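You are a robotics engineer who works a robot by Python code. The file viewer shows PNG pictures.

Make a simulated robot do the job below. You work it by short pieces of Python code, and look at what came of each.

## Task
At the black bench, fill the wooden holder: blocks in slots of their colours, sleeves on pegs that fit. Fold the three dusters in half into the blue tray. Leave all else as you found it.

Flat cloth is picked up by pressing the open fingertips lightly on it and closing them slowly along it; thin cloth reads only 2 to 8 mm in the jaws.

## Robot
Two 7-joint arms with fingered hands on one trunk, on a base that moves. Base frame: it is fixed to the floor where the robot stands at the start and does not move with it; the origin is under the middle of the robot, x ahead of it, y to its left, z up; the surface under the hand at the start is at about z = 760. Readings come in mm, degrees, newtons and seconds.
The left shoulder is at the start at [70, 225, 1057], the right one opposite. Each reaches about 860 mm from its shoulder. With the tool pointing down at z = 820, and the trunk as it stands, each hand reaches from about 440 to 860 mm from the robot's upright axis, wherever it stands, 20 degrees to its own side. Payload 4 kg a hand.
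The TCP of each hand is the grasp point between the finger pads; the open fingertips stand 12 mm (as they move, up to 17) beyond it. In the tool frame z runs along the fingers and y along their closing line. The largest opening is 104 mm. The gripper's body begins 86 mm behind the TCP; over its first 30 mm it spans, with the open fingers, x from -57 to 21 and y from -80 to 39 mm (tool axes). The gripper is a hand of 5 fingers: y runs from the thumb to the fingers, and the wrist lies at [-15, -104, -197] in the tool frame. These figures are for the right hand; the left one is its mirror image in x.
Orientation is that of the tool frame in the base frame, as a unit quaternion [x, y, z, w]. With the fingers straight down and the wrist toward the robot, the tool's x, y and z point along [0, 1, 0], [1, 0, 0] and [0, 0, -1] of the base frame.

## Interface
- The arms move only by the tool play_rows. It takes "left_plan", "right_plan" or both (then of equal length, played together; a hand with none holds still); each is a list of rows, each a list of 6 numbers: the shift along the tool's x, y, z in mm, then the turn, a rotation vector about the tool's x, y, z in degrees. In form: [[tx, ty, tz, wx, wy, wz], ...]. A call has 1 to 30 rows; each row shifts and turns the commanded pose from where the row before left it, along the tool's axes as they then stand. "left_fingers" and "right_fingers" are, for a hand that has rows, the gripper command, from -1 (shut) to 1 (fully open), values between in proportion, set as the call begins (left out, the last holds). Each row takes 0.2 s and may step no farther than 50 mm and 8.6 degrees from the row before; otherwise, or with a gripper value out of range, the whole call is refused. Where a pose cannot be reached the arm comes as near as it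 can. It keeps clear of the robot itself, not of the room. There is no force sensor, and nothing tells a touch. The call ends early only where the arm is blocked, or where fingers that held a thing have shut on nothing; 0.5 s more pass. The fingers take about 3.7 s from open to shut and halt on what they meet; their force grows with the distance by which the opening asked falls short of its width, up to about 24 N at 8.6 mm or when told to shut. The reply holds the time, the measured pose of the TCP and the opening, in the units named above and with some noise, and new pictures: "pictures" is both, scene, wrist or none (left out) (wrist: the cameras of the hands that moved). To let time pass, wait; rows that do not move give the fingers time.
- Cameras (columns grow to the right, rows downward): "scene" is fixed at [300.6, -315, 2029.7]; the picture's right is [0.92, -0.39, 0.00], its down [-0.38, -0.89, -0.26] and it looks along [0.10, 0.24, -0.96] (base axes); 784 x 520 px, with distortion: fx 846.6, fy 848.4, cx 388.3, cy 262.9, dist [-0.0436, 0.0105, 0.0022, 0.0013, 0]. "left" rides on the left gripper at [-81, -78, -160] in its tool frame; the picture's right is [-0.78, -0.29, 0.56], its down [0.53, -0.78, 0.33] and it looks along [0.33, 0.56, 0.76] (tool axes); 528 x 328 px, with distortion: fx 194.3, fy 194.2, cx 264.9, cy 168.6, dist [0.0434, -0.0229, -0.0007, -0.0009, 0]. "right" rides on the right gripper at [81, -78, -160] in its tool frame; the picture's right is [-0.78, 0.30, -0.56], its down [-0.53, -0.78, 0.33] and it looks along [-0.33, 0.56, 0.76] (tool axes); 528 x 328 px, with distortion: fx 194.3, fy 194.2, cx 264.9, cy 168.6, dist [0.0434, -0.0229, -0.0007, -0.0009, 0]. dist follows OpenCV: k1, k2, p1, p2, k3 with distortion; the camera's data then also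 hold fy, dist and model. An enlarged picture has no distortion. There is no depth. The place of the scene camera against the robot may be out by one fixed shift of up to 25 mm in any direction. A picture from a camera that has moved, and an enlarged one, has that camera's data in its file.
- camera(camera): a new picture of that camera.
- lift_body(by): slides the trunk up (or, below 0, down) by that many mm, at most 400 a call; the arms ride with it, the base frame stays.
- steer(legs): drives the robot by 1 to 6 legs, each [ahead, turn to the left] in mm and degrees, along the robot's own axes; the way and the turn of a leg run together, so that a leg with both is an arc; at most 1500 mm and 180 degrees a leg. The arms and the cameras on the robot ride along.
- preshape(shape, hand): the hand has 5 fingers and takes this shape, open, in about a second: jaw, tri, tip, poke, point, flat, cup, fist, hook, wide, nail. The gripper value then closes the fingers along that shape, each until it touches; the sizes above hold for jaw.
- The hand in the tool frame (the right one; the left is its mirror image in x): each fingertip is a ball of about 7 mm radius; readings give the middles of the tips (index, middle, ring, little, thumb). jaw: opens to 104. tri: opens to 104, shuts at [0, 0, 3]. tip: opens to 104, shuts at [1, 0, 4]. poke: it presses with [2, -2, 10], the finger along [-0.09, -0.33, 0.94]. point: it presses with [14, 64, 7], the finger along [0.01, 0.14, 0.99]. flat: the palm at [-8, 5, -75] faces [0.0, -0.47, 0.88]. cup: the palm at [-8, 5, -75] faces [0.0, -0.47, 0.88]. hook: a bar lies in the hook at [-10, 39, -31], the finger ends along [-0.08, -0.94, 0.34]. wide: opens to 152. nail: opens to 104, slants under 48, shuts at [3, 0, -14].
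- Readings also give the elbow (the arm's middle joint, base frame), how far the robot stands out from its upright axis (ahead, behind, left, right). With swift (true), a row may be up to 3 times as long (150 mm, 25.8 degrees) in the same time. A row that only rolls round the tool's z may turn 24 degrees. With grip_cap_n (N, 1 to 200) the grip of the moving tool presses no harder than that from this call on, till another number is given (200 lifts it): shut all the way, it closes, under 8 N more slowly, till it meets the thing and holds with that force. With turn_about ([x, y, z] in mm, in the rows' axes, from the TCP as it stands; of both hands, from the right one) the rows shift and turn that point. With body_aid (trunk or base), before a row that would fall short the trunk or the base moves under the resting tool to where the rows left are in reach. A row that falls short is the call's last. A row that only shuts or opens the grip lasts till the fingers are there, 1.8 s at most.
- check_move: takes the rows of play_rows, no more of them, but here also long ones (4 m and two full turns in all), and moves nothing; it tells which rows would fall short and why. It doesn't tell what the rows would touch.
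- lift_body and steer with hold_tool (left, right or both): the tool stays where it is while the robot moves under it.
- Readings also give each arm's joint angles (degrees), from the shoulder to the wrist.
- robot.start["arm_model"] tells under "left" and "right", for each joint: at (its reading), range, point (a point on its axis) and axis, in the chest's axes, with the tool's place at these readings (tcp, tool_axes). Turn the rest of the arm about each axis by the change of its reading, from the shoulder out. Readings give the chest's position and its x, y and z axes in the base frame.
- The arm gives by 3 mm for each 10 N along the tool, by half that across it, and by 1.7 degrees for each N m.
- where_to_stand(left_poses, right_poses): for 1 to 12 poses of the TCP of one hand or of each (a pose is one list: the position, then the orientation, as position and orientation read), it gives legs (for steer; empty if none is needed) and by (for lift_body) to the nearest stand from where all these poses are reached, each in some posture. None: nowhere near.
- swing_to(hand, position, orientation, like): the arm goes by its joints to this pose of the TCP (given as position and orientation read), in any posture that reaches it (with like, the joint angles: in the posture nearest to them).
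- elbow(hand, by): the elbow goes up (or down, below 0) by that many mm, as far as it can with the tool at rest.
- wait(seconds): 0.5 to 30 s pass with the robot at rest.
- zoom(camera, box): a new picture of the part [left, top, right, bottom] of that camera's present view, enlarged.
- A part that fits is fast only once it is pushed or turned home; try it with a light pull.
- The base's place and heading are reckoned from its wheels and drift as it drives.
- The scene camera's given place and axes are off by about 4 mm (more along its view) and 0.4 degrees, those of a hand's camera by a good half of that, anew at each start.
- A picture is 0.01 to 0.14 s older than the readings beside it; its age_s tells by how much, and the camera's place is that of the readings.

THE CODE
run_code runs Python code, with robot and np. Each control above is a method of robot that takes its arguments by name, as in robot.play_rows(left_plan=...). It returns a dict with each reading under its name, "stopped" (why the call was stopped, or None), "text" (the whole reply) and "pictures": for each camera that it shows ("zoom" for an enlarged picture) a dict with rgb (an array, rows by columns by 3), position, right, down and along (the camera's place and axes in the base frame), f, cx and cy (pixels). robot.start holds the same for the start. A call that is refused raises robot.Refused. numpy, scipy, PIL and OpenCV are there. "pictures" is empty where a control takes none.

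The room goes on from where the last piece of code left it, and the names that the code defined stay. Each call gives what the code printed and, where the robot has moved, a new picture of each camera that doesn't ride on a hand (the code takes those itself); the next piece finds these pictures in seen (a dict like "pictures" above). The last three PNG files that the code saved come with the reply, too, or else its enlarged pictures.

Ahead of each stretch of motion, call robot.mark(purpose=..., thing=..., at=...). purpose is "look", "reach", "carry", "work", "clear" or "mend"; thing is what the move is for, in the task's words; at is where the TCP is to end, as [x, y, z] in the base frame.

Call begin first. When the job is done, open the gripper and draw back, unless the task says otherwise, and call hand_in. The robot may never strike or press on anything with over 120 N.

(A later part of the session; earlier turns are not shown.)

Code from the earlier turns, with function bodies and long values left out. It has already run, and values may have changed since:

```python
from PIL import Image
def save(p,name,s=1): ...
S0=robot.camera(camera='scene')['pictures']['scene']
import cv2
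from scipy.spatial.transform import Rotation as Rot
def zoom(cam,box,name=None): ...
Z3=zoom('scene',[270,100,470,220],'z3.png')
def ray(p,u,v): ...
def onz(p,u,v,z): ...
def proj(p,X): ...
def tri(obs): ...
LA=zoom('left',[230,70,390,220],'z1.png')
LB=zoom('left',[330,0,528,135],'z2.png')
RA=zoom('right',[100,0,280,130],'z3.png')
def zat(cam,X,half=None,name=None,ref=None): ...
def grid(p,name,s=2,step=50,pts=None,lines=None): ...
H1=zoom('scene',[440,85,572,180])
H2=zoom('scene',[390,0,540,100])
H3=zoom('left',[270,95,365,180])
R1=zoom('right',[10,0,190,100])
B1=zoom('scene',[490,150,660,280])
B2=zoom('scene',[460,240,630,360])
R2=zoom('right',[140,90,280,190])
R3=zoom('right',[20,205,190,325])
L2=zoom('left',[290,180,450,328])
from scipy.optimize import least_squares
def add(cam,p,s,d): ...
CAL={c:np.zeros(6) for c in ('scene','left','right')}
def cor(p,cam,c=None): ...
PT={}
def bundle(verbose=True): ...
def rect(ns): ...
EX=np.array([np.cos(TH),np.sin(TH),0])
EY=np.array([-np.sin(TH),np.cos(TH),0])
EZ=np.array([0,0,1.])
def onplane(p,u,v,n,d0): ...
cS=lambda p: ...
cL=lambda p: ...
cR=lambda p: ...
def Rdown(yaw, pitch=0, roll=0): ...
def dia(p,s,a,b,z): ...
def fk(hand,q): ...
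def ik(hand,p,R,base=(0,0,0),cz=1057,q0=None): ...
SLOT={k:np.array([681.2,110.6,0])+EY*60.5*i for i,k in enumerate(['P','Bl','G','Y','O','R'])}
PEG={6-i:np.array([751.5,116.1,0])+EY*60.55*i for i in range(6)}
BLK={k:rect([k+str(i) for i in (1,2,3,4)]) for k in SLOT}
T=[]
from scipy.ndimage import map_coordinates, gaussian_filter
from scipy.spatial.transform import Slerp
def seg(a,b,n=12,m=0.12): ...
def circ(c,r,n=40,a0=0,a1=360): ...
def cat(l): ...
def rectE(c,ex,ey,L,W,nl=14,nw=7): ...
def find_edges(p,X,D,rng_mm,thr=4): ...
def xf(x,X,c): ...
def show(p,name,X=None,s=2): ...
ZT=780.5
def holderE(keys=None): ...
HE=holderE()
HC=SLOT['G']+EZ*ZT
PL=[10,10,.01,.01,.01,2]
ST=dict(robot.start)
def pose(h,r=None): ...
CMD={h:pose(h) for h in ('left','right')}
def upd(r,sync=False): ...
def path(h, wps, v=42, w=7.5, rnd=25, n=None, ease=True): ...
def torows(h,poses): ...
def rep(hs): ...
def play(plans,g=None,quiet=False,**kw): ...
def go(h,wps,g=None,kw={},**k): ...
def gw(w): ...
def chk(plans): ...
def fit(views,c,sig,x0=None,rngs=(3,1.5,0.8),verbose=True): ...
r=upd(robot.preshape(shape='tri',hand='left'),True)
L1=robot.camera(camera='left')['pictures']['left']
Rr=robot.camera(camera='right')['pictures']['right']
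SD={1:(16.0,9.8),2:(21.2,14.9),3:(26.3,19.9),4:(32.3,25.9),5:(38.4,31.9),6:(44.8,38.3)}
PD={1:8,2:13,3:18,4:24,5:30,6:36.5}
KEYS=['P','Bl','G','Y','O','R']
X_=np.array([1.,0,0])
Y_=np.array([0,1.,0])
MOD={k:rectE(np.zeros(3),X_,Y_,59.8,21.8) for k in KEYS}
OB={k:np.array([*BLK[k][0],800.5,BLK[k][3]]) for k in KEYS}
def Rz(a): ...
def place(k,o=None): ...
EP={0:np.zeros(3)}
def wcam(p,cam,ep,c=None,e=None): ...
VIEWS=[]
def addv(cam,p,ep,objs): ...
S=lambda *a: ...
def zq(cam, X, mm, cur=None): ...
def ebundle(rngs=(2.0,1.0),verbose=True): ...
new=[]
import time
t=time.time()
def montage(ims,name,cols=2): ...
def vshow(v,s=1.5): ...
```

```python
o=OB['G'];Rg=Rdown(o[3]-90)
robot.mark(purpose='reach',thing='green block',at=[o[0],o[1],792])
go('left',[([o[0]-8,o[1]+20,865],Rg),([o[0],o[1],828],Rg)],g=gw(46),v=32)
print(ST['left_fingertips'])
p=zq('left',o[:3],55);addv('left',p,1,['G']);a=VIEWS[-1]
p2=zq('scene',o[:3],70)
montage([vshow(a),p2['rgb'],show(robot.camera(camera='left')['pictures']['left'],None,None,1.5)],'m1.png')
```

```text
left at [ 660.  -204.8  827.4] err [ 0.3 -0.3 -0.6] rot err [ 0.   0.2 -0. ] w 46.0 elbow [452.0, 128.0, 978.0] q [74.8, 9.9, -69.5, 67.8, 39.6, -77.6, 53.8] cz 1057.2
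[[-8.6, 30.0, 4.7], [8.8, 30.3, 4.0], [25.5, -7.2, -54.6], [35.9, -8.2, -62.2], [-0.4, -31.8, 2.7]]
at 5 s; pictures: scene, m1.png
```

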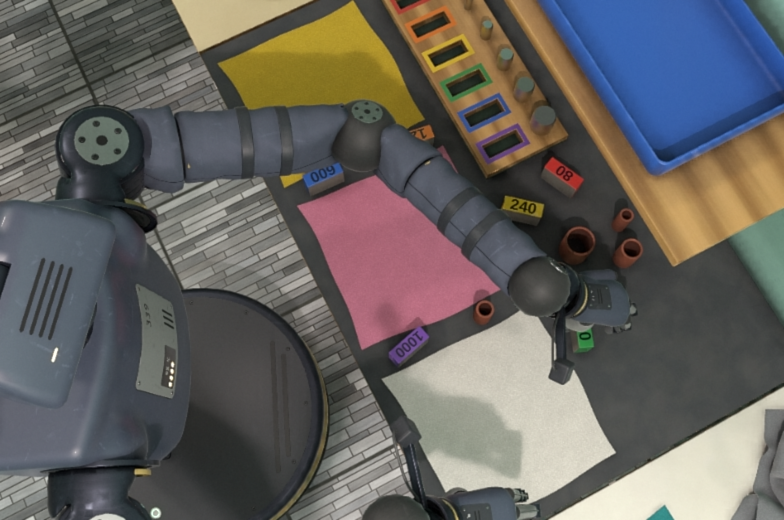

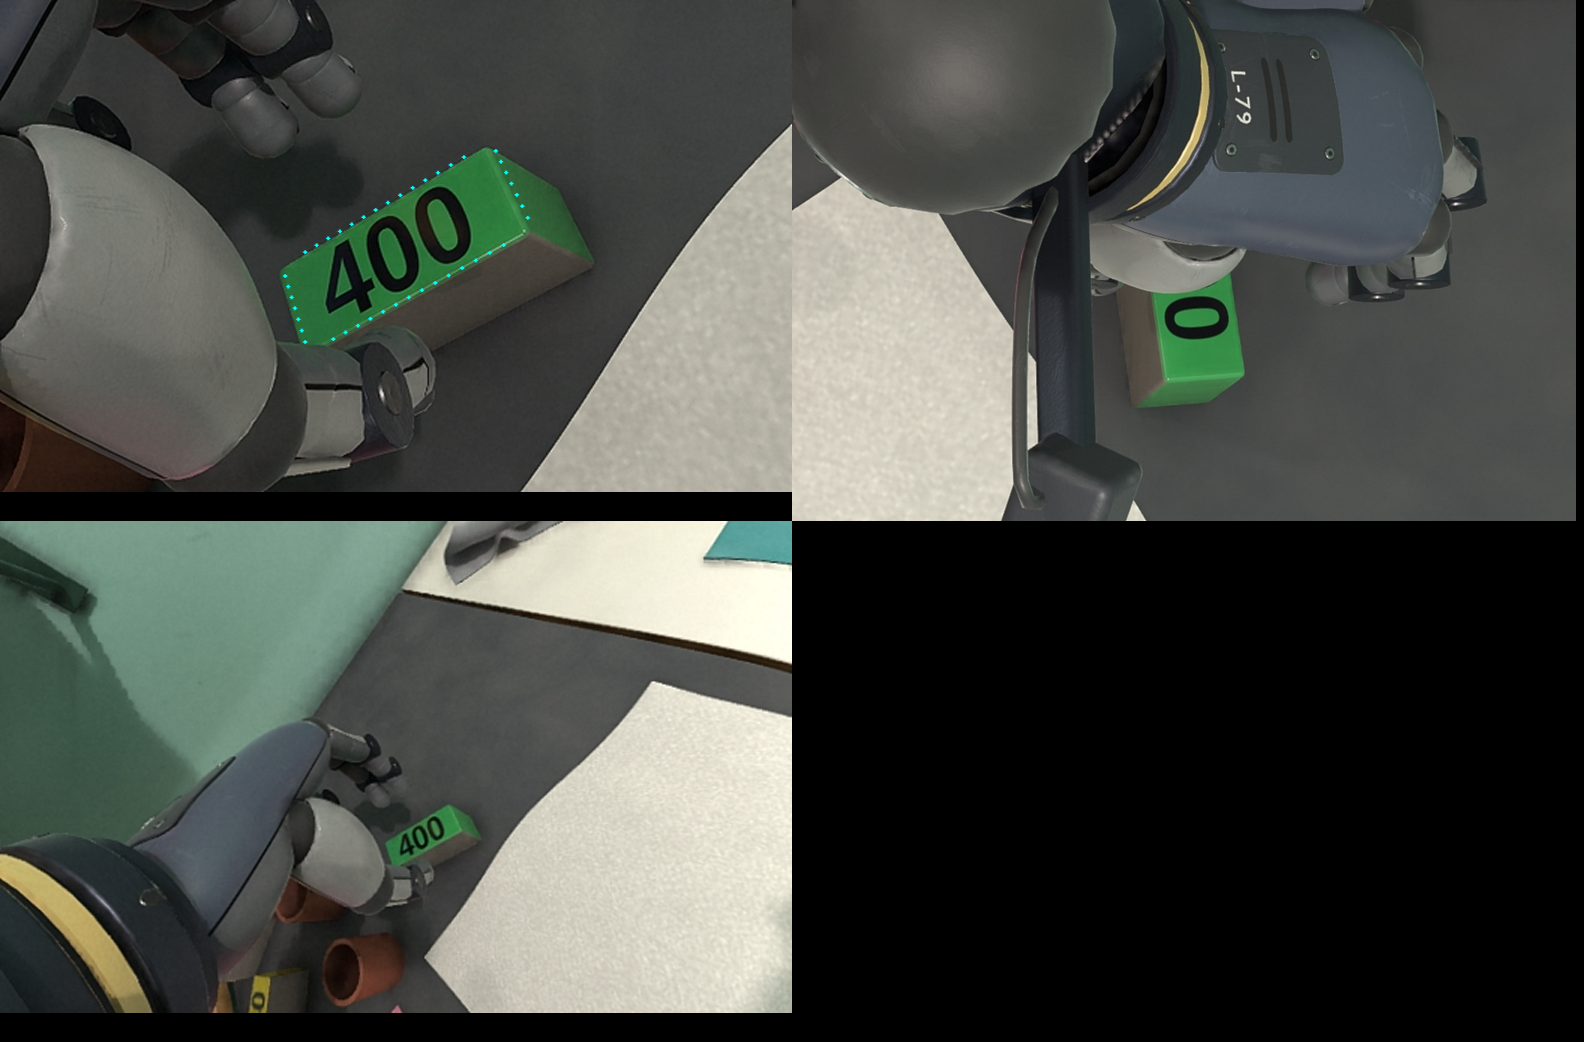

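```python
x=fit([(wcam(a[1],'left',1),*place('G'))],OB['G'][:3],[3,3,0,0,0,2])
go('left',[([o[0]+x[0]*.6,o[1]+x[1]*.6,793],Rg)],v=20)
def hold(h,g,n=1,**kw): return play({h:[CMD[h]]*n},g,**kw)
hold('left',-1,1,grip_cap_n=12)
print(ST['left_fingertips'])
def boxE(L=59.8,W=21.8,H=42):
    top=rectE(np.zeros(3),X_,Y_,L,W)
    return top
p=zq('left',o[:3]-EZ*10,50)
montage([show(cL(p),None,place('G')[0],2),zq('scene',o[:3],60)['rgb']],'m1.png')
```

```text
fit [-0.11, 1.15, 0.0, 0.0, 0.0, 0.29] n 41 inl 41 med 0.12
left at [ 659.9 -204.4  792.3] err [ 0.3 -0.6 -0.7] rot err [-0.1  0.1 -0. ] w 46.0 elbow [447.0, 129.0, 960.0] q [71.6, 9.8, -70.4, 66.8, 37.3, -74.5, 54.7] cz 1057.2
left at [ 659.7 -204.6  792.9] err [ 0.1 -0.8 -0.1] rot err [-0.1  0.1 -0. ] w 15.8 elbow [447.0, 129.0, 960.0] q [71.6, 9.8, -70.4, 66.9, 37.2, -74.6, 54.7] cz 1057.1
[[-8.6, 13.1, 3.8], [9.5, 14.0, 3.8], [25.6, -7.1, -59.8], [35.9, -7.4, -65.8], [0.7, -19.5, 3.0]]
at 8 s; pictures: scene
```

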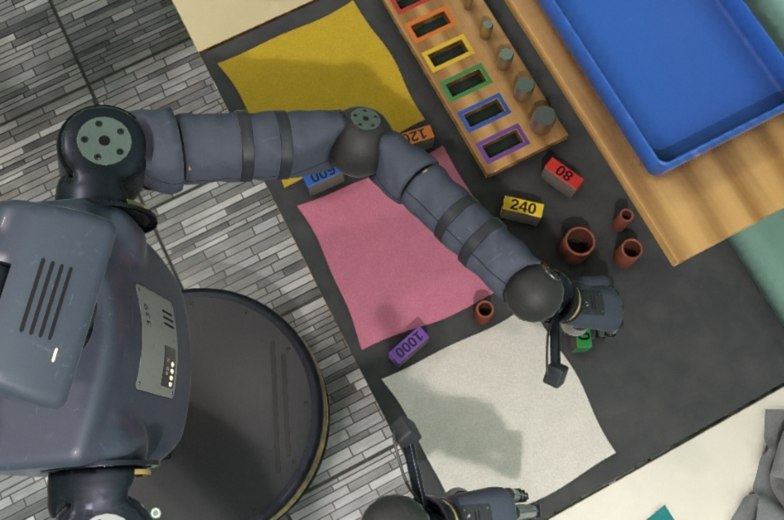

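View /workdir/runs/start0/m1.png

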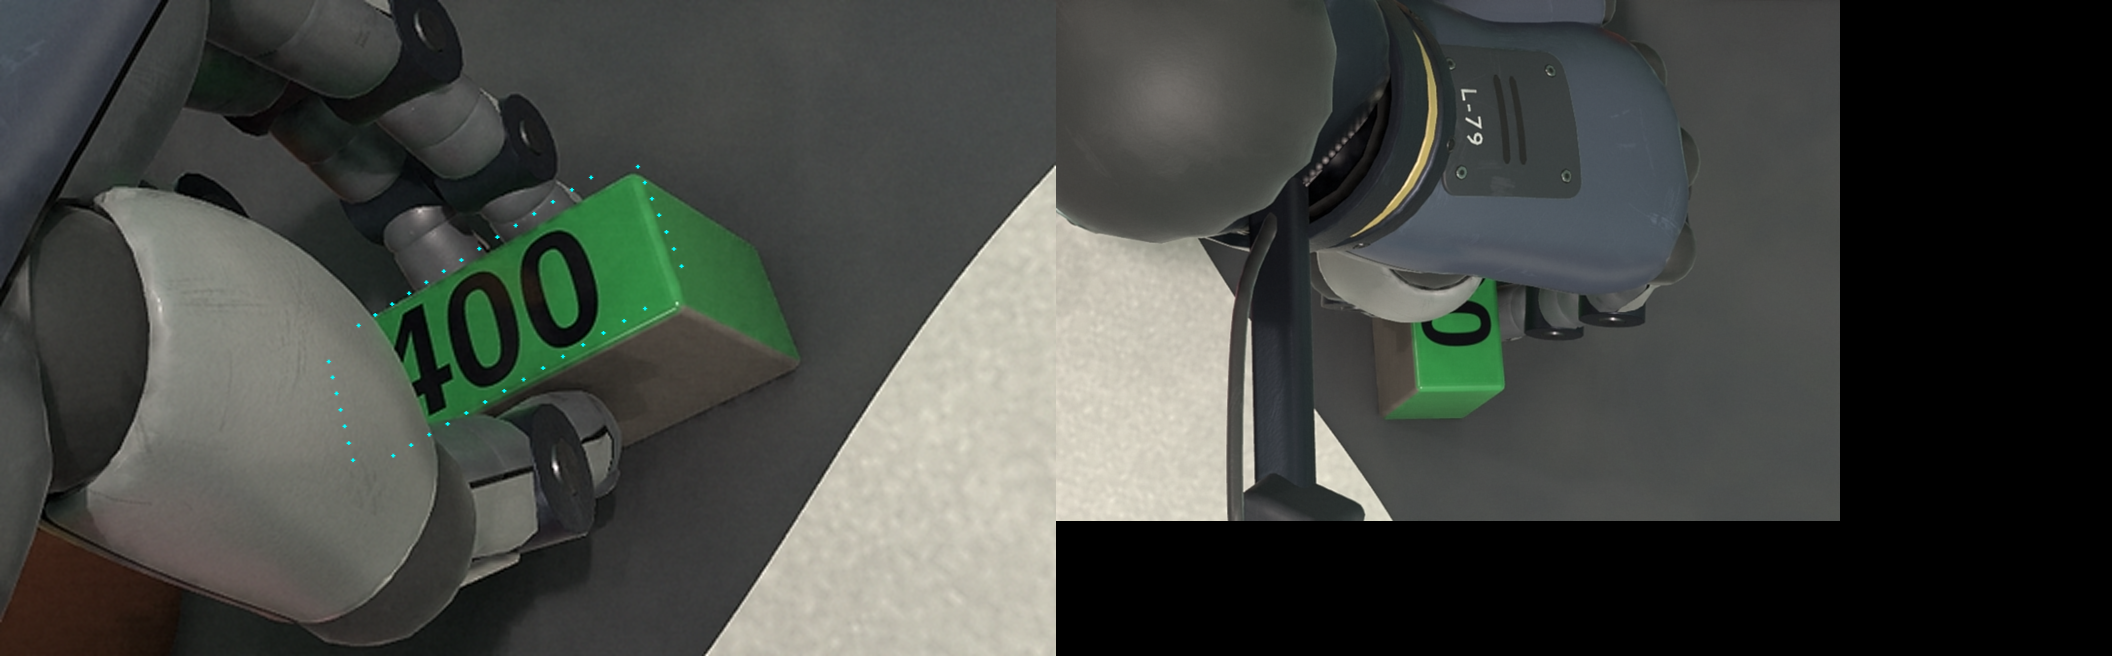

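```python
def slotc(k): return OB['H'][:3]+Rz(OB['H'][3])@Y_*60.5*KEYS.index(k)
RS=Rdown(OB['H'][3]-90)
c=slotc('G')
robot.mark(purpose='carry',thing='green block',at=[c[0],c[1],797])
p0=CMD['left'][0]
go('left',[([p0[0],p0[1],858],None,30),([630,20,862],Rdown(-55)),([c[0]-12,c[1]-15,846],RS),([c[0],c[1]-2,826],RS,20)])
def block_views(cam_p,R,c,H=42,L=59.8,W=21.8):
    # visible edges of a block whose top middle is c, axes R (x long, z up)
    ex,ey,ez=R.T;o=np.array(cam_p['position'])-c;E=[rectE(c,ex,ey,L,W,16,8)]
    sx=np.sign(o@ex) if abs(o@ex)>L/2+8 else 0;sy=np.sign(o@ey) if abs(o@ey)>W/2+8 else 0
    C=lambda a,b,h:c+ex*a*L/2+ey*b*W/2-ez*h
    vs=set()
    if sx: E.append(seg(C(sx,-1,H-.4),C(sx,1,H-.4),7));vs|={(sx,1),(sx,-1)}
    if sy: E.append(seg(C(-1,sy,H-.4),C(1,sy,H-.4),14));vs|={(1,sy),(-1,sy)}
    for a,b in vs: E.append(seg(C(a*.992,b*.98,0),C(a*.992,b*.98,H),12))
    return cat(E)
def inhand_block(k,dz=7.7,dy=-2,x0=None):
    pt,Rt=pose('left');c0=pt+EZ*dz+Rt[:,1]*dy;R0=np.stack([Rt[:,0],-Rt[:,1],-Rt[:,2]],1)
    pl=cL(zq('left',c0-EZ*18,52));ps=cS(zq('scene',c0-EZ*18,65))
    vl=(pl,*block_views(pl,R0,c0));vs=(ps,*block_views(ps,R0,c0))
    return c0,R0,vl,vs
c0,R0b,vl,vs=inhand_block('G')
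x=fit([vl],c0,[3,3,1,3,3,3],rngs=(3,2,1,.6))
xh=fit([(vl[0],*place('H'))],c,[3,3,0,0,0,1],rngs=(2.5,1.5,.8))
xs=fit([(vs[0],*place('H'))],c,[3,3,0,0,0,1],rngs=(2.5,1.5,.8))
montage([show(vl[0],None,np.concatenate([xf(x,vl[1],c0),xf(xh,place('H')[0],c)]),2.5),show(vs[0],None,np.concatenate([xf(x,vs[1],c0),place('H')[0]]),1.5)],'m1.png',1)
```

```text
left at [670.1 230.9 825.1] err [-0.1  0.4 -0.9] rot err [-0.3 -0.  -0.1] w 15.4 elbow [376.0, 410.0, 989.0] q [62.7, 61.4, -51.6, 65.6, 107.2, -83.0, -68.6] cz 1057.0
fit [2.01, -0.32, 0.7, 0.3, 0.59, -3.64] n 64 inl 57 med 0.15
fit [-0.62, -0.27, 0.0, 0.0, 0.0, 0.2] n 19 inl 17 med 0.03
fit [-0.08, 0.01, 0.0, 0.0, 0.0, 0.08] n 72 inl 70 med 0.06
at 12 s; pictures: scene, m1.png
```

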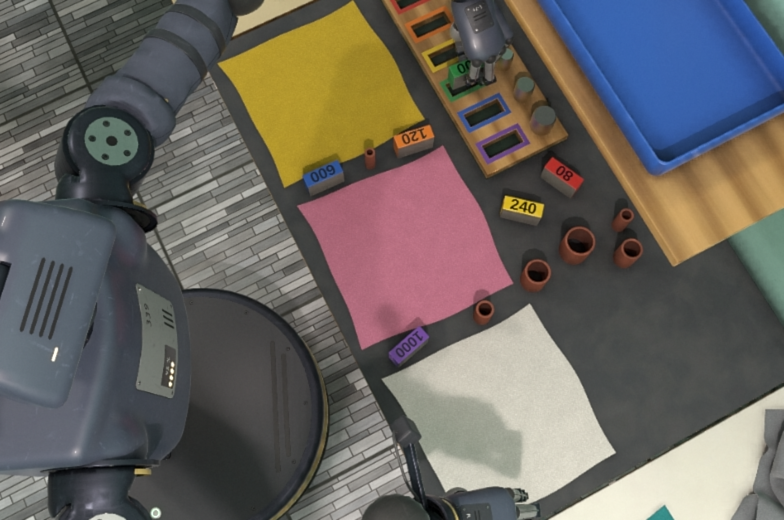

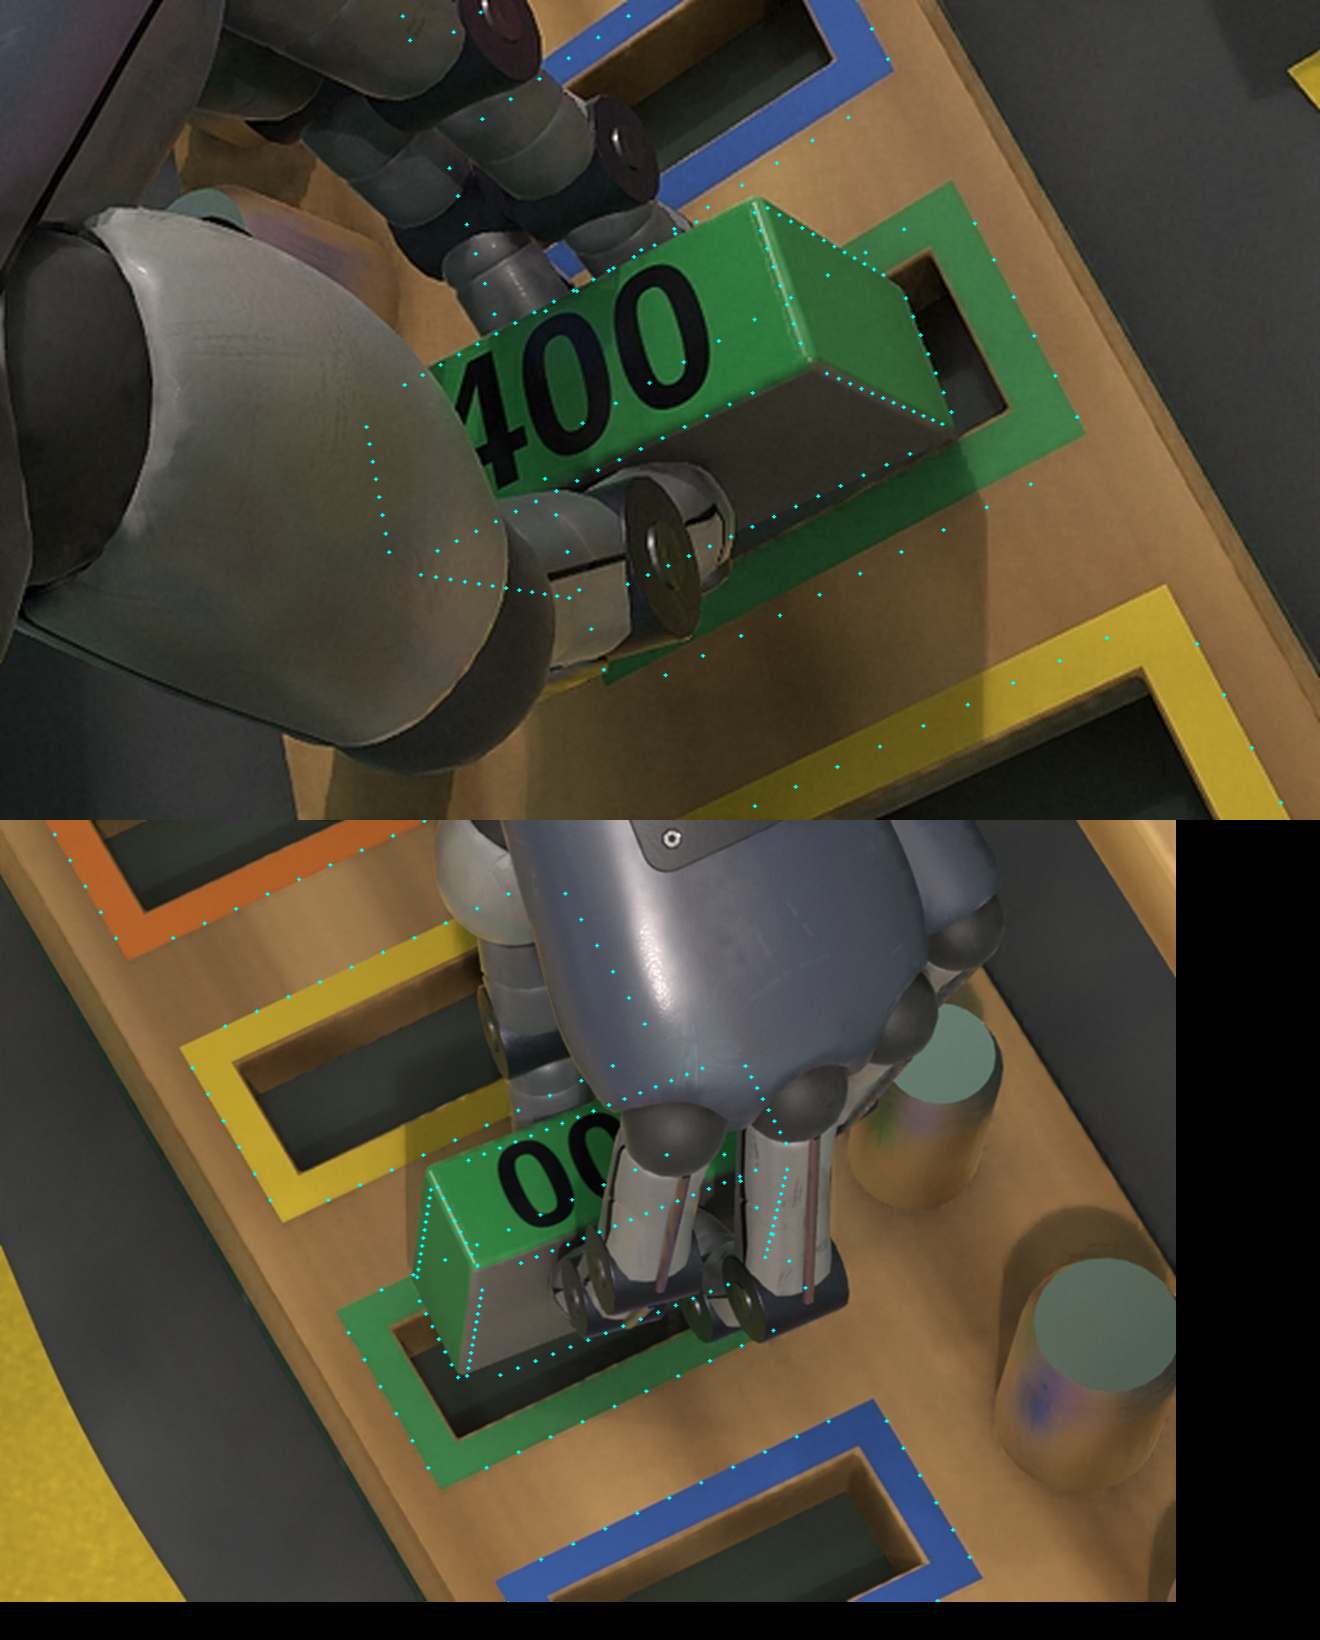

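```python
def gradmap(p):
    if '_m' not in p:
        g=gaussian_filter(np.sqrt(p['rgb'].astype(float))*16,(1.2,1.2,0));p['_m']=np.gradient(g,axis=(0,1))
    return p['_m']
def score(p,X,D):
    gy,gx=gradmap(p);uv=proj(p,X);t=proj(p,X+D*.5)-uv;t/=np.linalg.norm(t,axis=1)[:,None];H,W=gx.shape[:2]
    ok=(uv[:,0]>1)&(uv[:,0]<W-2)&(uv[:,1]>1)&(uv[:,1]<H-2)&((X-p['position'])@p['along']>0);u=np.round(uv[ok]).astype(int);t=t[ok]
    return np.minimum(np.linalg.norm(-t[:,1:]*gx[u[:,1],u[:,0]]+t[:,:1]*gy[u[:,1],u[:,0]],axis=1),8).sum()
def coarse(views,r=5,st=0.5):
    b=max(((sum(score(p,X+[dx,dy,0],D) for p,X,D in views),dx,dy) for dx in np.arange(-r,r+.1,st) for dy in np.arange(-r,r+.1,st)))
    return [b[1],b[2],0,0,0,0]
def holder_model(skip=()):
    R=Rz(OB['H'][3]);E=[]
    for k in KEYS:
        E.append(rectE(slotc(k),R[:,0],R[:,1],78.2,40,16,9))
        if k not in skip: E.append(rectE(slotc(k),R[:,0],R[:,1],64.1,26.1,8,4))
    return cat(E)
def moved(p,x,c):
    # camera such that the nominal model is seen where the fitted one is
    Ri=Rot.from_rotvec(np.radians(x[3:])).inv();q=dict(p);q['position']=Ri.apply(p['position']-c-x[:3])+c
    for k in('right','down','along'): q[k]=Ri.apply(p[k])
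    return q
HM=holder_model()
pw=cL(zq('left',c,130))
x0=coarse([(pw,*HM),(vl[0],*HM)]);print(x0)
xh=fit([(pw,*HM),(vl[0],*HM)],c,[3,3,2,.3,.3,.5],x0,rngs=(1.5,1,.7))
pl=moved(vl[0],xh,c);ps=moved(vs[0],xs,c)
c1=xf(x,c0[None],c0)[0]-xh[:3];R1b=Rot.from_rotvec(np.radians(x[3:])).as_matrix()@R0b
V=[(pl,*block_views(pl,R1b,c1)),(ps,*block_views(ps,R1b,c1))]
x2=fit(V,c1,[3,3,2,3,3,3],rngs=(2,1.2,.7))
c2=c1+x2[:3];R2b=Rot.from_rotvec(np.radians(x2[3:])).as_matrix()@R1b
print('top',c2,'bottom-slot',c2-R2b[:,2]*42-c,'rot',np.degrees(Rot.from_matrix(R2b@Rz(OB['H'][3]).T).as_rotvec()),ST['left_fingertips'])
montage([show(pl,None,np.concatenate([xf(x2,V[0][1],c1),HM[0]]),2.5),show(ps,None,np.concatenate([xf(x2,V[1][1],c1),HM[0]]),1.5)],'m1.png',1)
show(moved(pw,xh,c),'m2.png',HM[0],2.5)
```

```text
[np.float64(-0.5), np.float64(-3.0), 0, 0, 0, 0]
fit [-0.45, -2.81, 0.74, -0.07, -0.29, 0.13] n 388 inl 293 med 0.19
fit [0.12, -0.14, 0.01, -0.06, 0.05, -1.43] n 126 inl 110 med 0.11
top [672.5 235.2 832.8] bottom-slot [1.8 2.7 9.4] rot [-0.1  0.6 -5.1] [[-9.5, 12.1, 4.9], [9.5, 14.0, 3.8], [25.6, -4.5, -66.9], [36.8, -4.5, -71.6], [0.7, -19.5, 3.0]]
at 12 s; pictures: m1.png, m2.png
```

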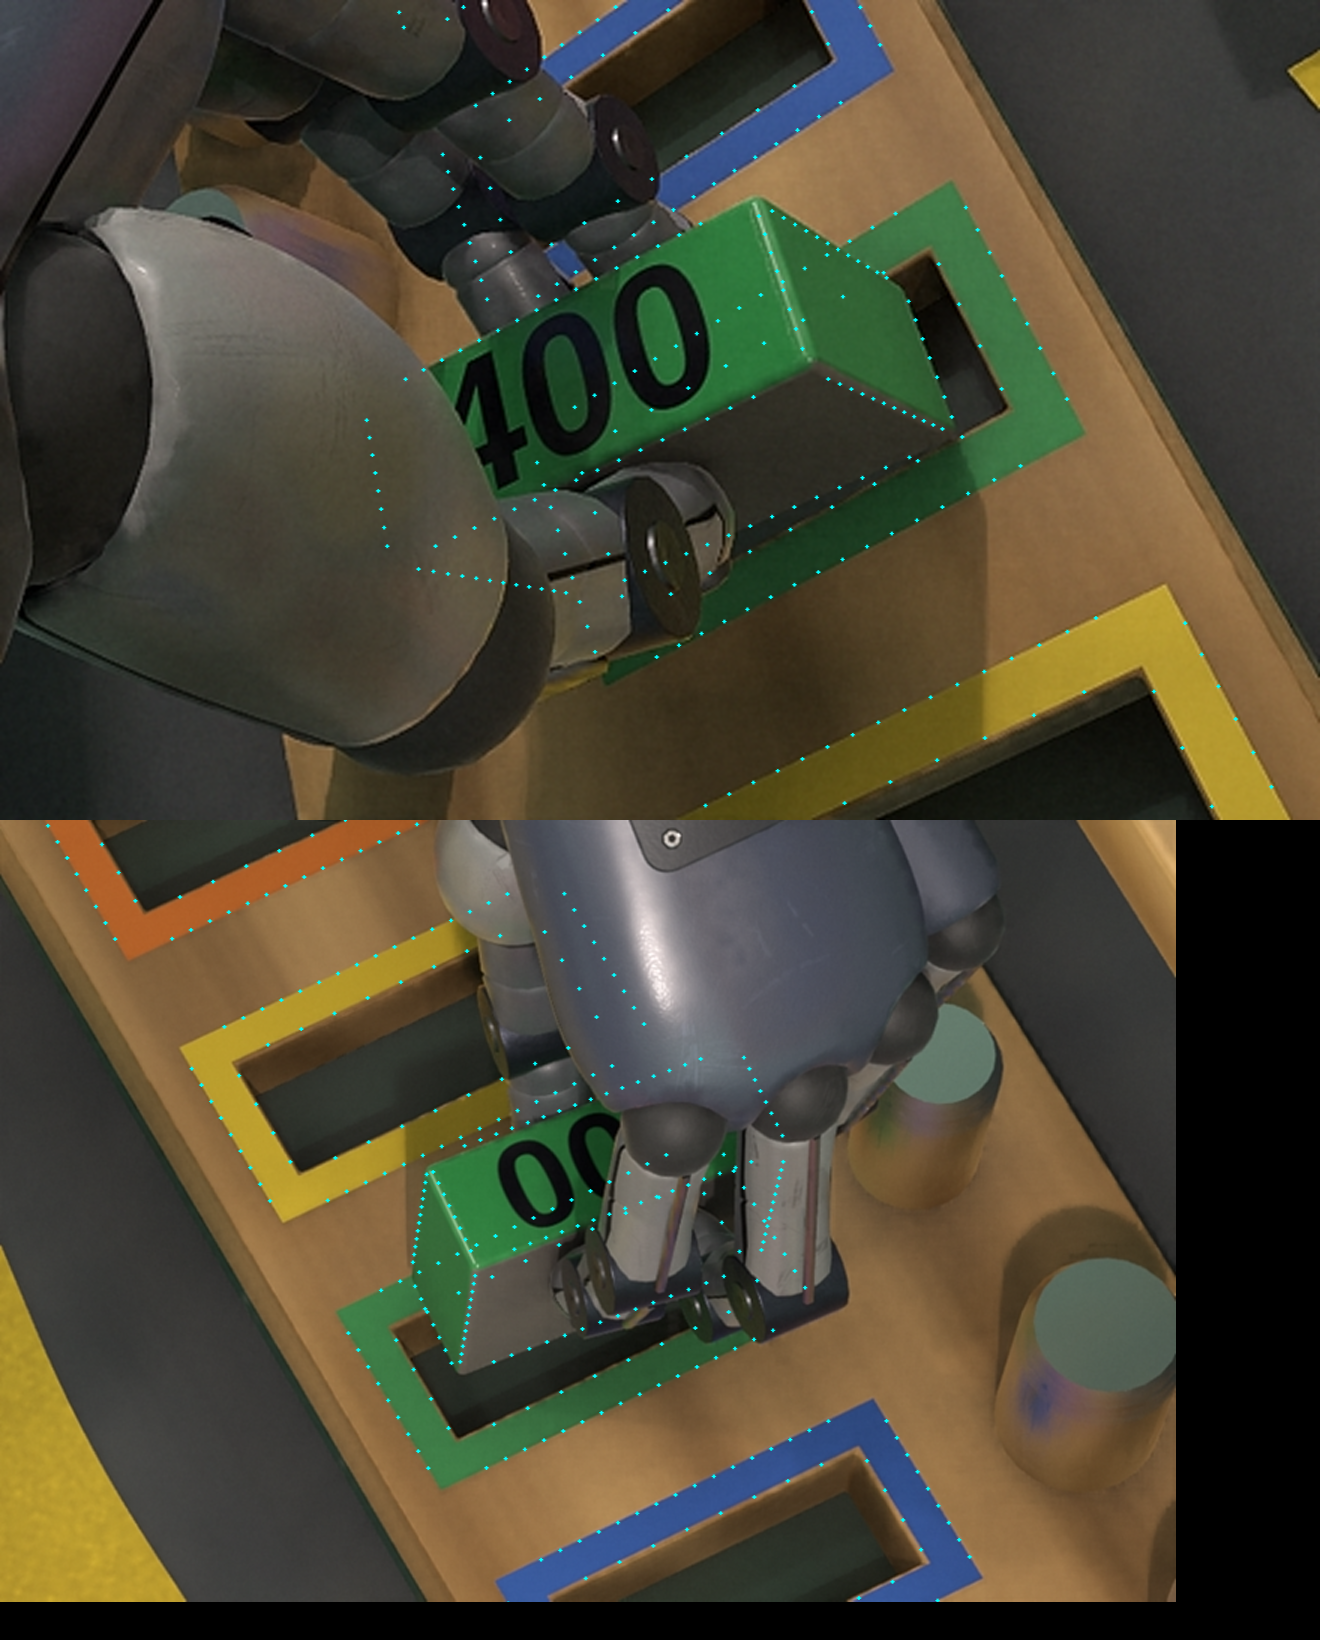

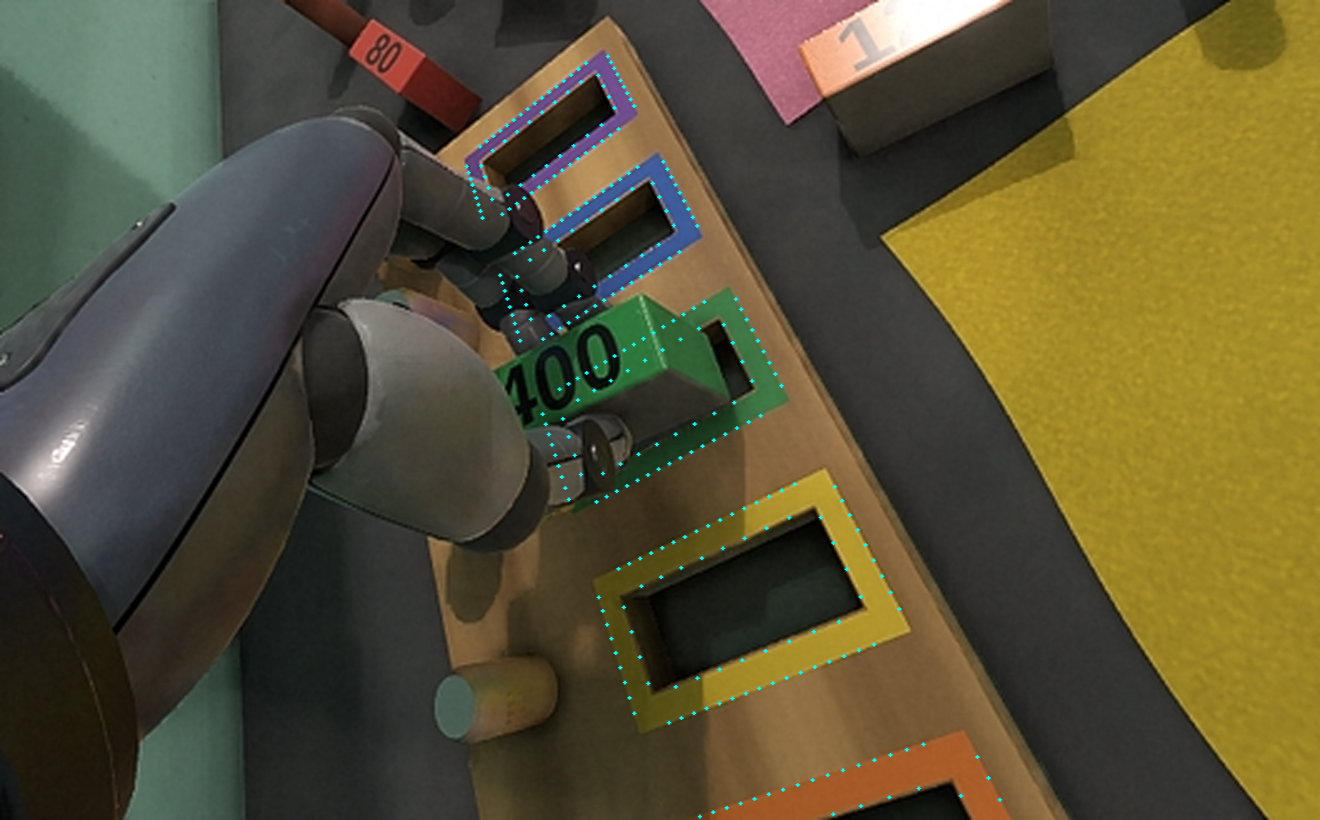

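```python
IH={}
def set_ih(c,R):
    p,Rt=CMD['left'];IH['c']=Rt.T@(c-p);IH['R']=Rt.T@R
def pred():
    p,Rt=CMD['left'];return p+Rt@IH['c'],Rt@IH['R']
def tool_for(c,R):
    Rt=R@IH['R'].T;return c-Rt@IH['c'],Rt
FILLED=set()
def tie(pics,c,x0=None,model=None):
    M=model or holder_model(FILLED);V=[(p,*M) for p in pics]
    x0=coarse(V,4.5) if x0 is None else x0
    return fit(V,c,[3,3,1.5,.25,.25,.4],x0,rngs=(1.5,1,.7))
def meas_block(k,search=True):
    c=slotc(k);c1,R1=pred();cur=robot.camera(camera='left')['pictures']['left']
    pn=cL(zq('left',c1-EZ*18,52,cur));pw=cL(zq('left',c,110,cur));ps=cS(zq('scene',c1-EZ*18,65))
    xh=tie([pn,pw],c);pl=moved(pn,xh,c)
    xs=fit([(ps,*holder_model(FILLED))],c,[1,1,0,0,0,.3],rngs=(1.5,.8));ps=moved(ps,xs,c)
    mk=lambda R,cc:[(pl,*block_views(pl,R,cc)),(ps,*block_views(ps,R,cc))]
    if search:
        best=None
        for a in np.arange(-7,7.1,1):
            V=mk(Rz(a)@R1,c1)
            for dx in np.arange(-3,3.1,.75):
                for dy in np.arange(-3,3.1,.75):
                    s=sum(score(p,X+[dx,dy,0],D) for p,X,D in V)
                    if best is None or s>best[0]: best=(s,a,dx,dy)
        R1=Rz(best[1])@R1;c1=c1+[best[2],best[3],0]
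    V=mk(R1,c1);x=fit(V,c1,[2,2,1.5,3,3,3],rngs=(2,1.2,.7))
    c2=c1+x[:3];R2=Rot.from_rotvec(np.radians(x[3:])).as_matrix()@R1;set_ih(c2,R2)
    print('top',c2,'bottom-slot',c2-R2[:,2]*42-c,'rot',np.degrees(Rot.from_matrix(R2@Rz(OB['H'][3]).T).as_rotvec()),ST['left_fingertips'][:2],'IH',IH['c'])
    HM=holder_model(FILLED)[0]
    montage([show(pl,None,np.concatenate([xf(x,V[0][1],c1),HM]),1.6),show(ps,None,np.concatenate([xf(x,V[1][1],c1),HM]),1)],'m1.png',2)
    return c2,R2
set_ih(c2,R2b);RH=Rz(OB['H'][3])
go('left',[tool_for(c+EZ*45,RH)],v=10,w=2.5)
meas_block('G',False)
```

```text
left at [668.9 227.6 818.8] err [ 0.5  0.1 -0.8] rot err [-0.1  0.1  0.1] w 15.4 elbow [367.0, 419.0, 988.0] q [60.3, 63.5, -51.4, 70.1, 106.2, -77.7, -62.6] cz 1057.0
fit [-0.29, -2.68, 0.86, 0.06, -0.37, 0.18] n 333 inl 262 med 0.13
fit [-0.02, -0.01, 0.0, 0.0, 0.0, 0.08] n 154 inl 148 med 0.12
fit [0.72, -0.81, -0.29, 1.18, 0.08, 1.57] n 140 inl 109 med 0.17
top [670.9 231.7 826.1] bottom-slot [0.7 0.1 2.7] rot [1.2 0.1 1.6] [[-9.5, 12.1, 4.9], [9.5, 14.0, 3.8]] IH [ 3.3 -3.6 -6.5]
at 13 s; pictures: scene, m1.png
```

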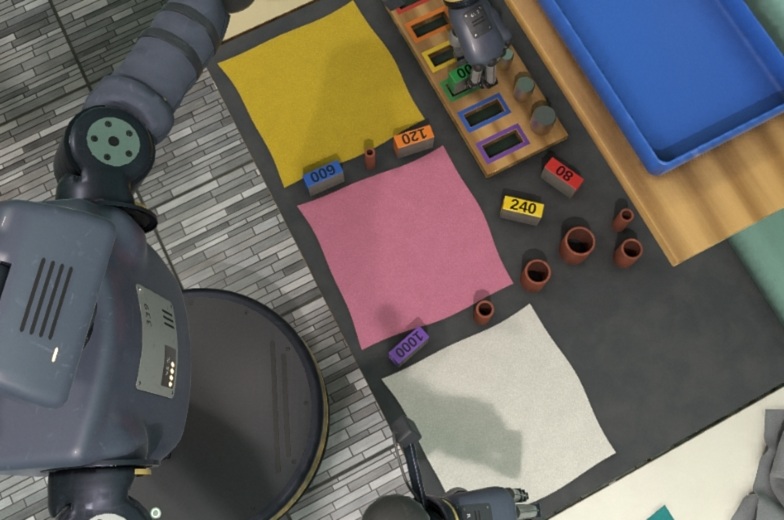

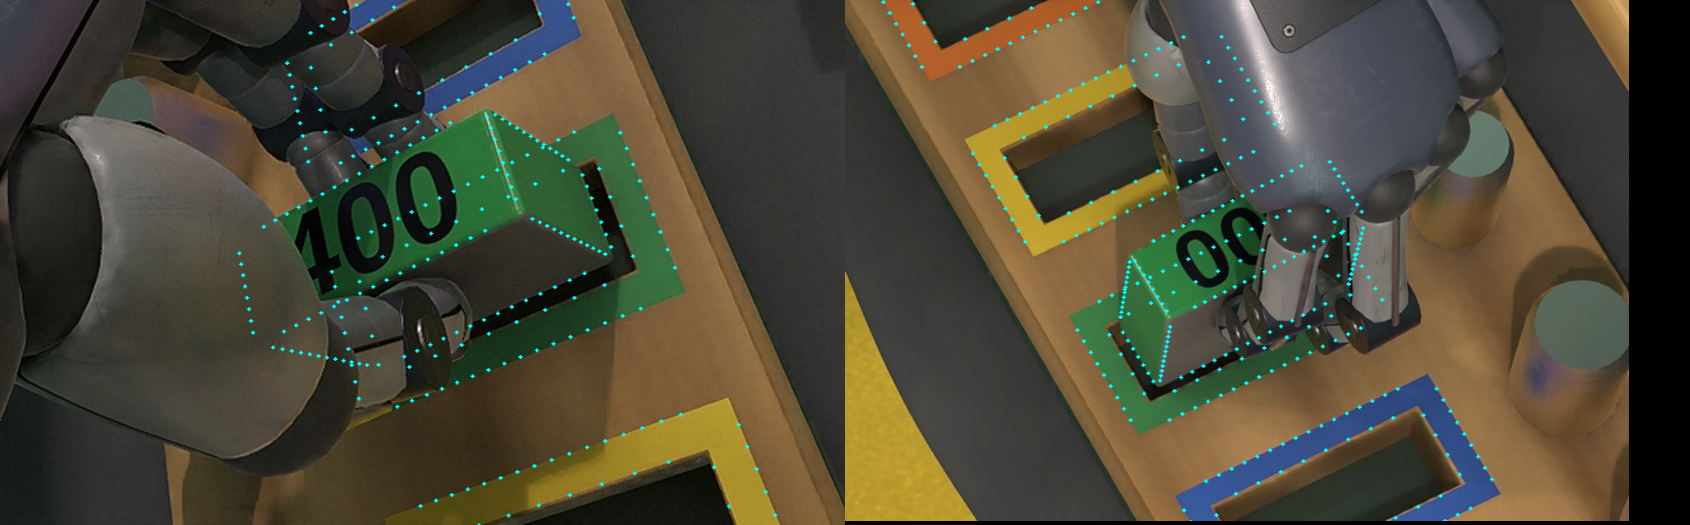

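```python
Rm=Rot.from_rotvec(np.radians([.4,0,.5])).as_matrix()@RH
go('left',[(*tool_for(c+EZ*42.5,Rm),4),(*tool_for(c+EZ*24,Rm),6)],rnd=1)
meas_block('G',False)
```

```text
left at [668.5 228.3 799. ] err [ 0.9 -0.   0.1] rot err [ 0.  -0.1  0.3] w 15.6 elbow [365.0, 419.0, 981.0] q [57.7, 63.1, -51.0, 69.2, 107.1, -75.9, -65.6] cz 1057.0
fit [-0.51, -2.62, 0.93, 0.05, -0.31, 0.16] n 327 inl 266 med 0.12
fit [-0.05, 0.08, 0.0, 0.0, 0.0, 0.11] n 149 inl 131 med 0.1
fit [0.51, 0.17, 0.71, 0.47, 1.75, 0.22] n 108 inl 93 med 0.19
top [670.7 232.6 806.1] bottom-slot [ -0.8   0.8 -17.3] rot [0.9 1.8 0.7] [[-8.1, 12.3, 4.6], [9.5, 14.0, 3.8]] IH [ 3.8 -3.7 -7.2]
at 14 s; pictures: scene, m1.png
```

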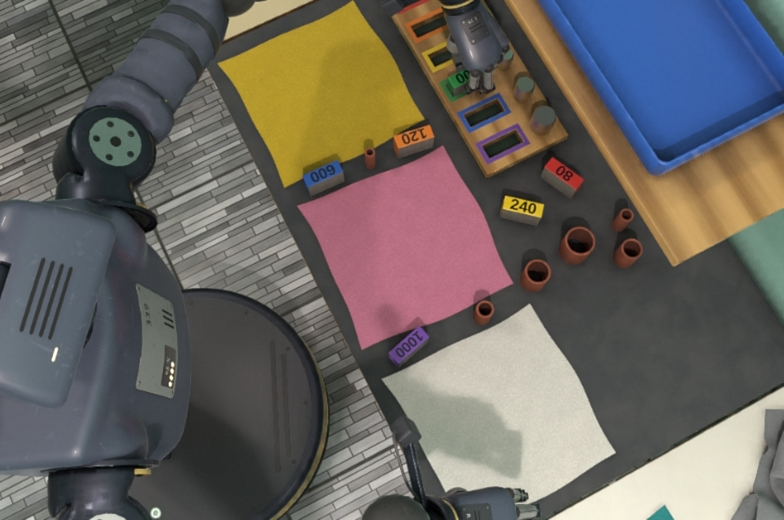

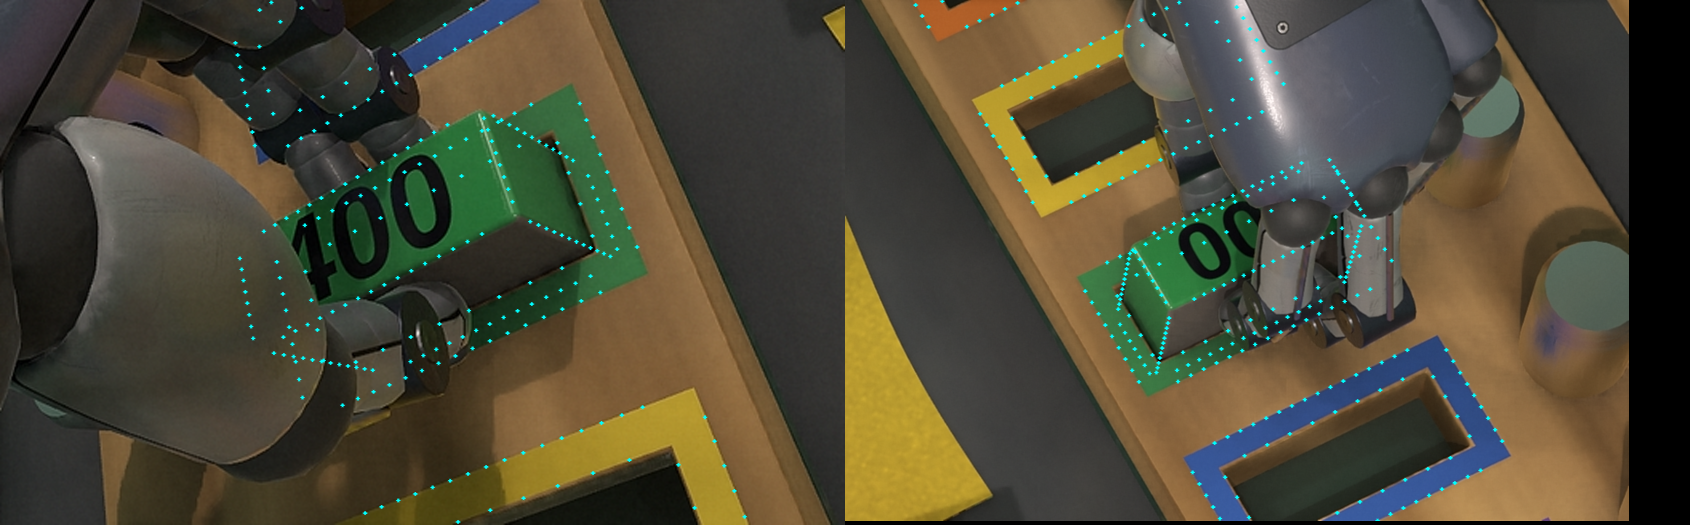

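```python
def release(w,thing):
    p=CMD['left'][0];robot.mark(purpose='clear',thing=thing,at=[p[0],p[1],p[2]+35]);hold('left',gw(w),1,quiet=True)
NAME=dict(G='green block',O='orange block',Y='yellow block',R='red block',P='purple block',Bl='blue block')
def armoff(yaw):
    # seen true tool minus told tool, grows with the hand's turn
    return np.array([0.4,2.7,-0.8])*np.clip((-18-yaw)/68,-.3,1.3)
def get_block(k,yaw,via=(),zup=838):
    o=OB[k];R=Rdown(yaw);t=o[:3]*[1,1,0]+EZ*793.5+R[:,1]*2.2-armoff(yaw)*[1,1,0]
    robot.mark(purpose='reach',thing=NAME[k],at=t.tolist());p=CMD['left'][0]
    go('left',[([p[0],p[1],zup],None,30),*via,([t[0],t[1],zup],R),(t,R,22)],g=gw(44),rnd=18)
    hold('left',-1,1,grip_cap_n=12);print(ST['left_fingertips'])
    IH['c']=np.array([1.,-4.2,-6.8]);IH['R']=np.diag([1.,-1,-1])@Rz(-3)
release(42,'green block');FILLED.add('G')
get_block('O',OB['O'][3]-90)
p=cS(zq('scene',slotc('G')+EZ*15,70));R_=Rz(OB['H'][3]);cc=slotc('G')+EZ*24
x=fit([(p,*rectE(cc,R_[:,0],R_[:,1],59.8,21.8))],cc,[2,2,0,0,0,2])
montage([show(p,None,None,1),show(cL(zq('left',OB['O'][:3],55)),None,place('O')[0],1.5)],'m1.png')
```

```text
left at [549.6 164.8 792.7] err [-0.6 -0.4 -0.8] rot err [-0.1  0.1  0. ] w 42.6 elbow [325.0, 456.0, 993.0] q [49.8, 72.7, -52.8, 99.0, 109.9, -68.9, -58.9] cz 1057.2
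left at [549.7 164.9 793.1] err [-0.5 -0.3 -0.4] rot err [-0.1  0.1  0. ] w 14.2 elbow [325.0, 456.0, 993.0] q [49.8, 72.7, -52.8, 99.0, 109.9, -68.9, -58.9] cz 1057.1
[[-8.7, 12.0, 4.6], [9.1, 14.2, 4.3], [24.5, -6.7, -60.1], [35.5, -7.8, -65.6], [0.9, -18.3, 3.0]]
fit [0.49, 0.53, 0.0, 0.0, 0.0, -0.08] n 42 inl 42 med 0.03
at 20 s; pictures: scene, m1.png
```

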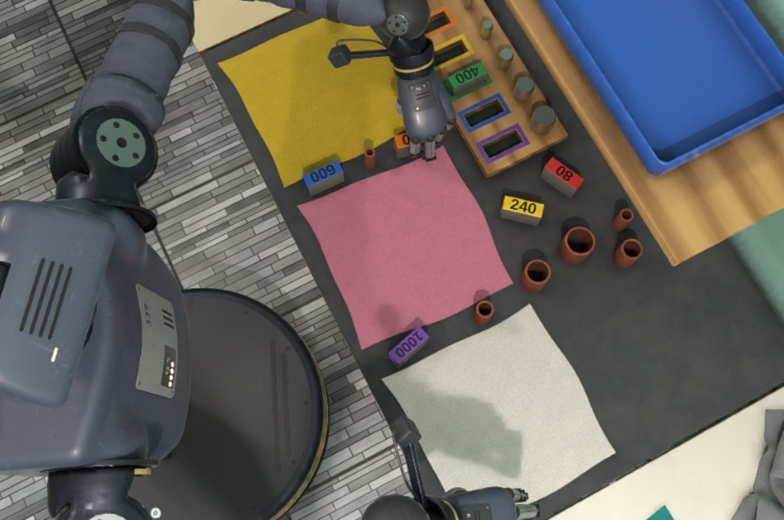

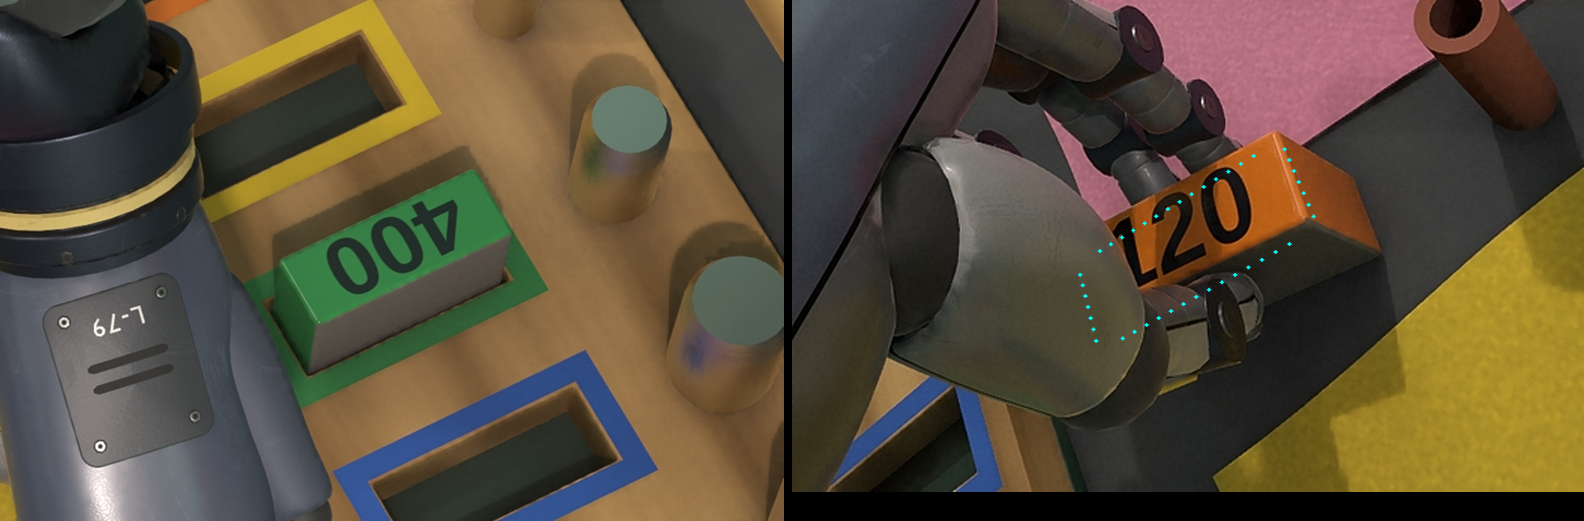

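```python
def carry_block(k,via=(),zup=846):
    c=slotc(k);t,R=tool_for(c+EZ*48,RH);p=CMD['left'][0]
    robot.mark(purpose='carry',thing=NAME[k],at=(t-EZ*24).tolist())
    go('left',[([p[0],p[1],zup],None,28),*via,([t[0],t[1],846],R),(t,R,16)],rnd=15)
    return meas_block(k)
carry_block('O',via=[([600,300,846],Rdown(-86))])
```

```text
left at [660.6 348.8 821.7] err [ 0.2 -0.  -0.9] rot err [-0.   0.1 -0.1] w 14.4 elbow [353.0, 436.0, 1000.0] q [60.1, 67.7, -48.1, 54.2, 109.6, -89.4, -81.3] cz 1057.5
fit [-0.25, -3.55, 0.6, 0.08, -0.45, 0.18] n 317 inl 246 med 0.17
fit [-0.13, -0.15, 0.0, 0.0, 0.0, 0.03] n 167 inl 158 med 0.14
fit [0.03, -0.41, -0.25, 0.98, -0.91, -0.18] n 145 inl 123 med 0.11
top [661.7 353.5 829.1] bottom-slot [1.5 1.1 5.8] rot [ 1.  -0.9 -1.2] [[-9.2, 14.1, 4.8], [9.1, 14.2, 4.3]] IH [ 1.8 -4.4 -6.6]
at 22 s; pictures: scene, m1.png
```

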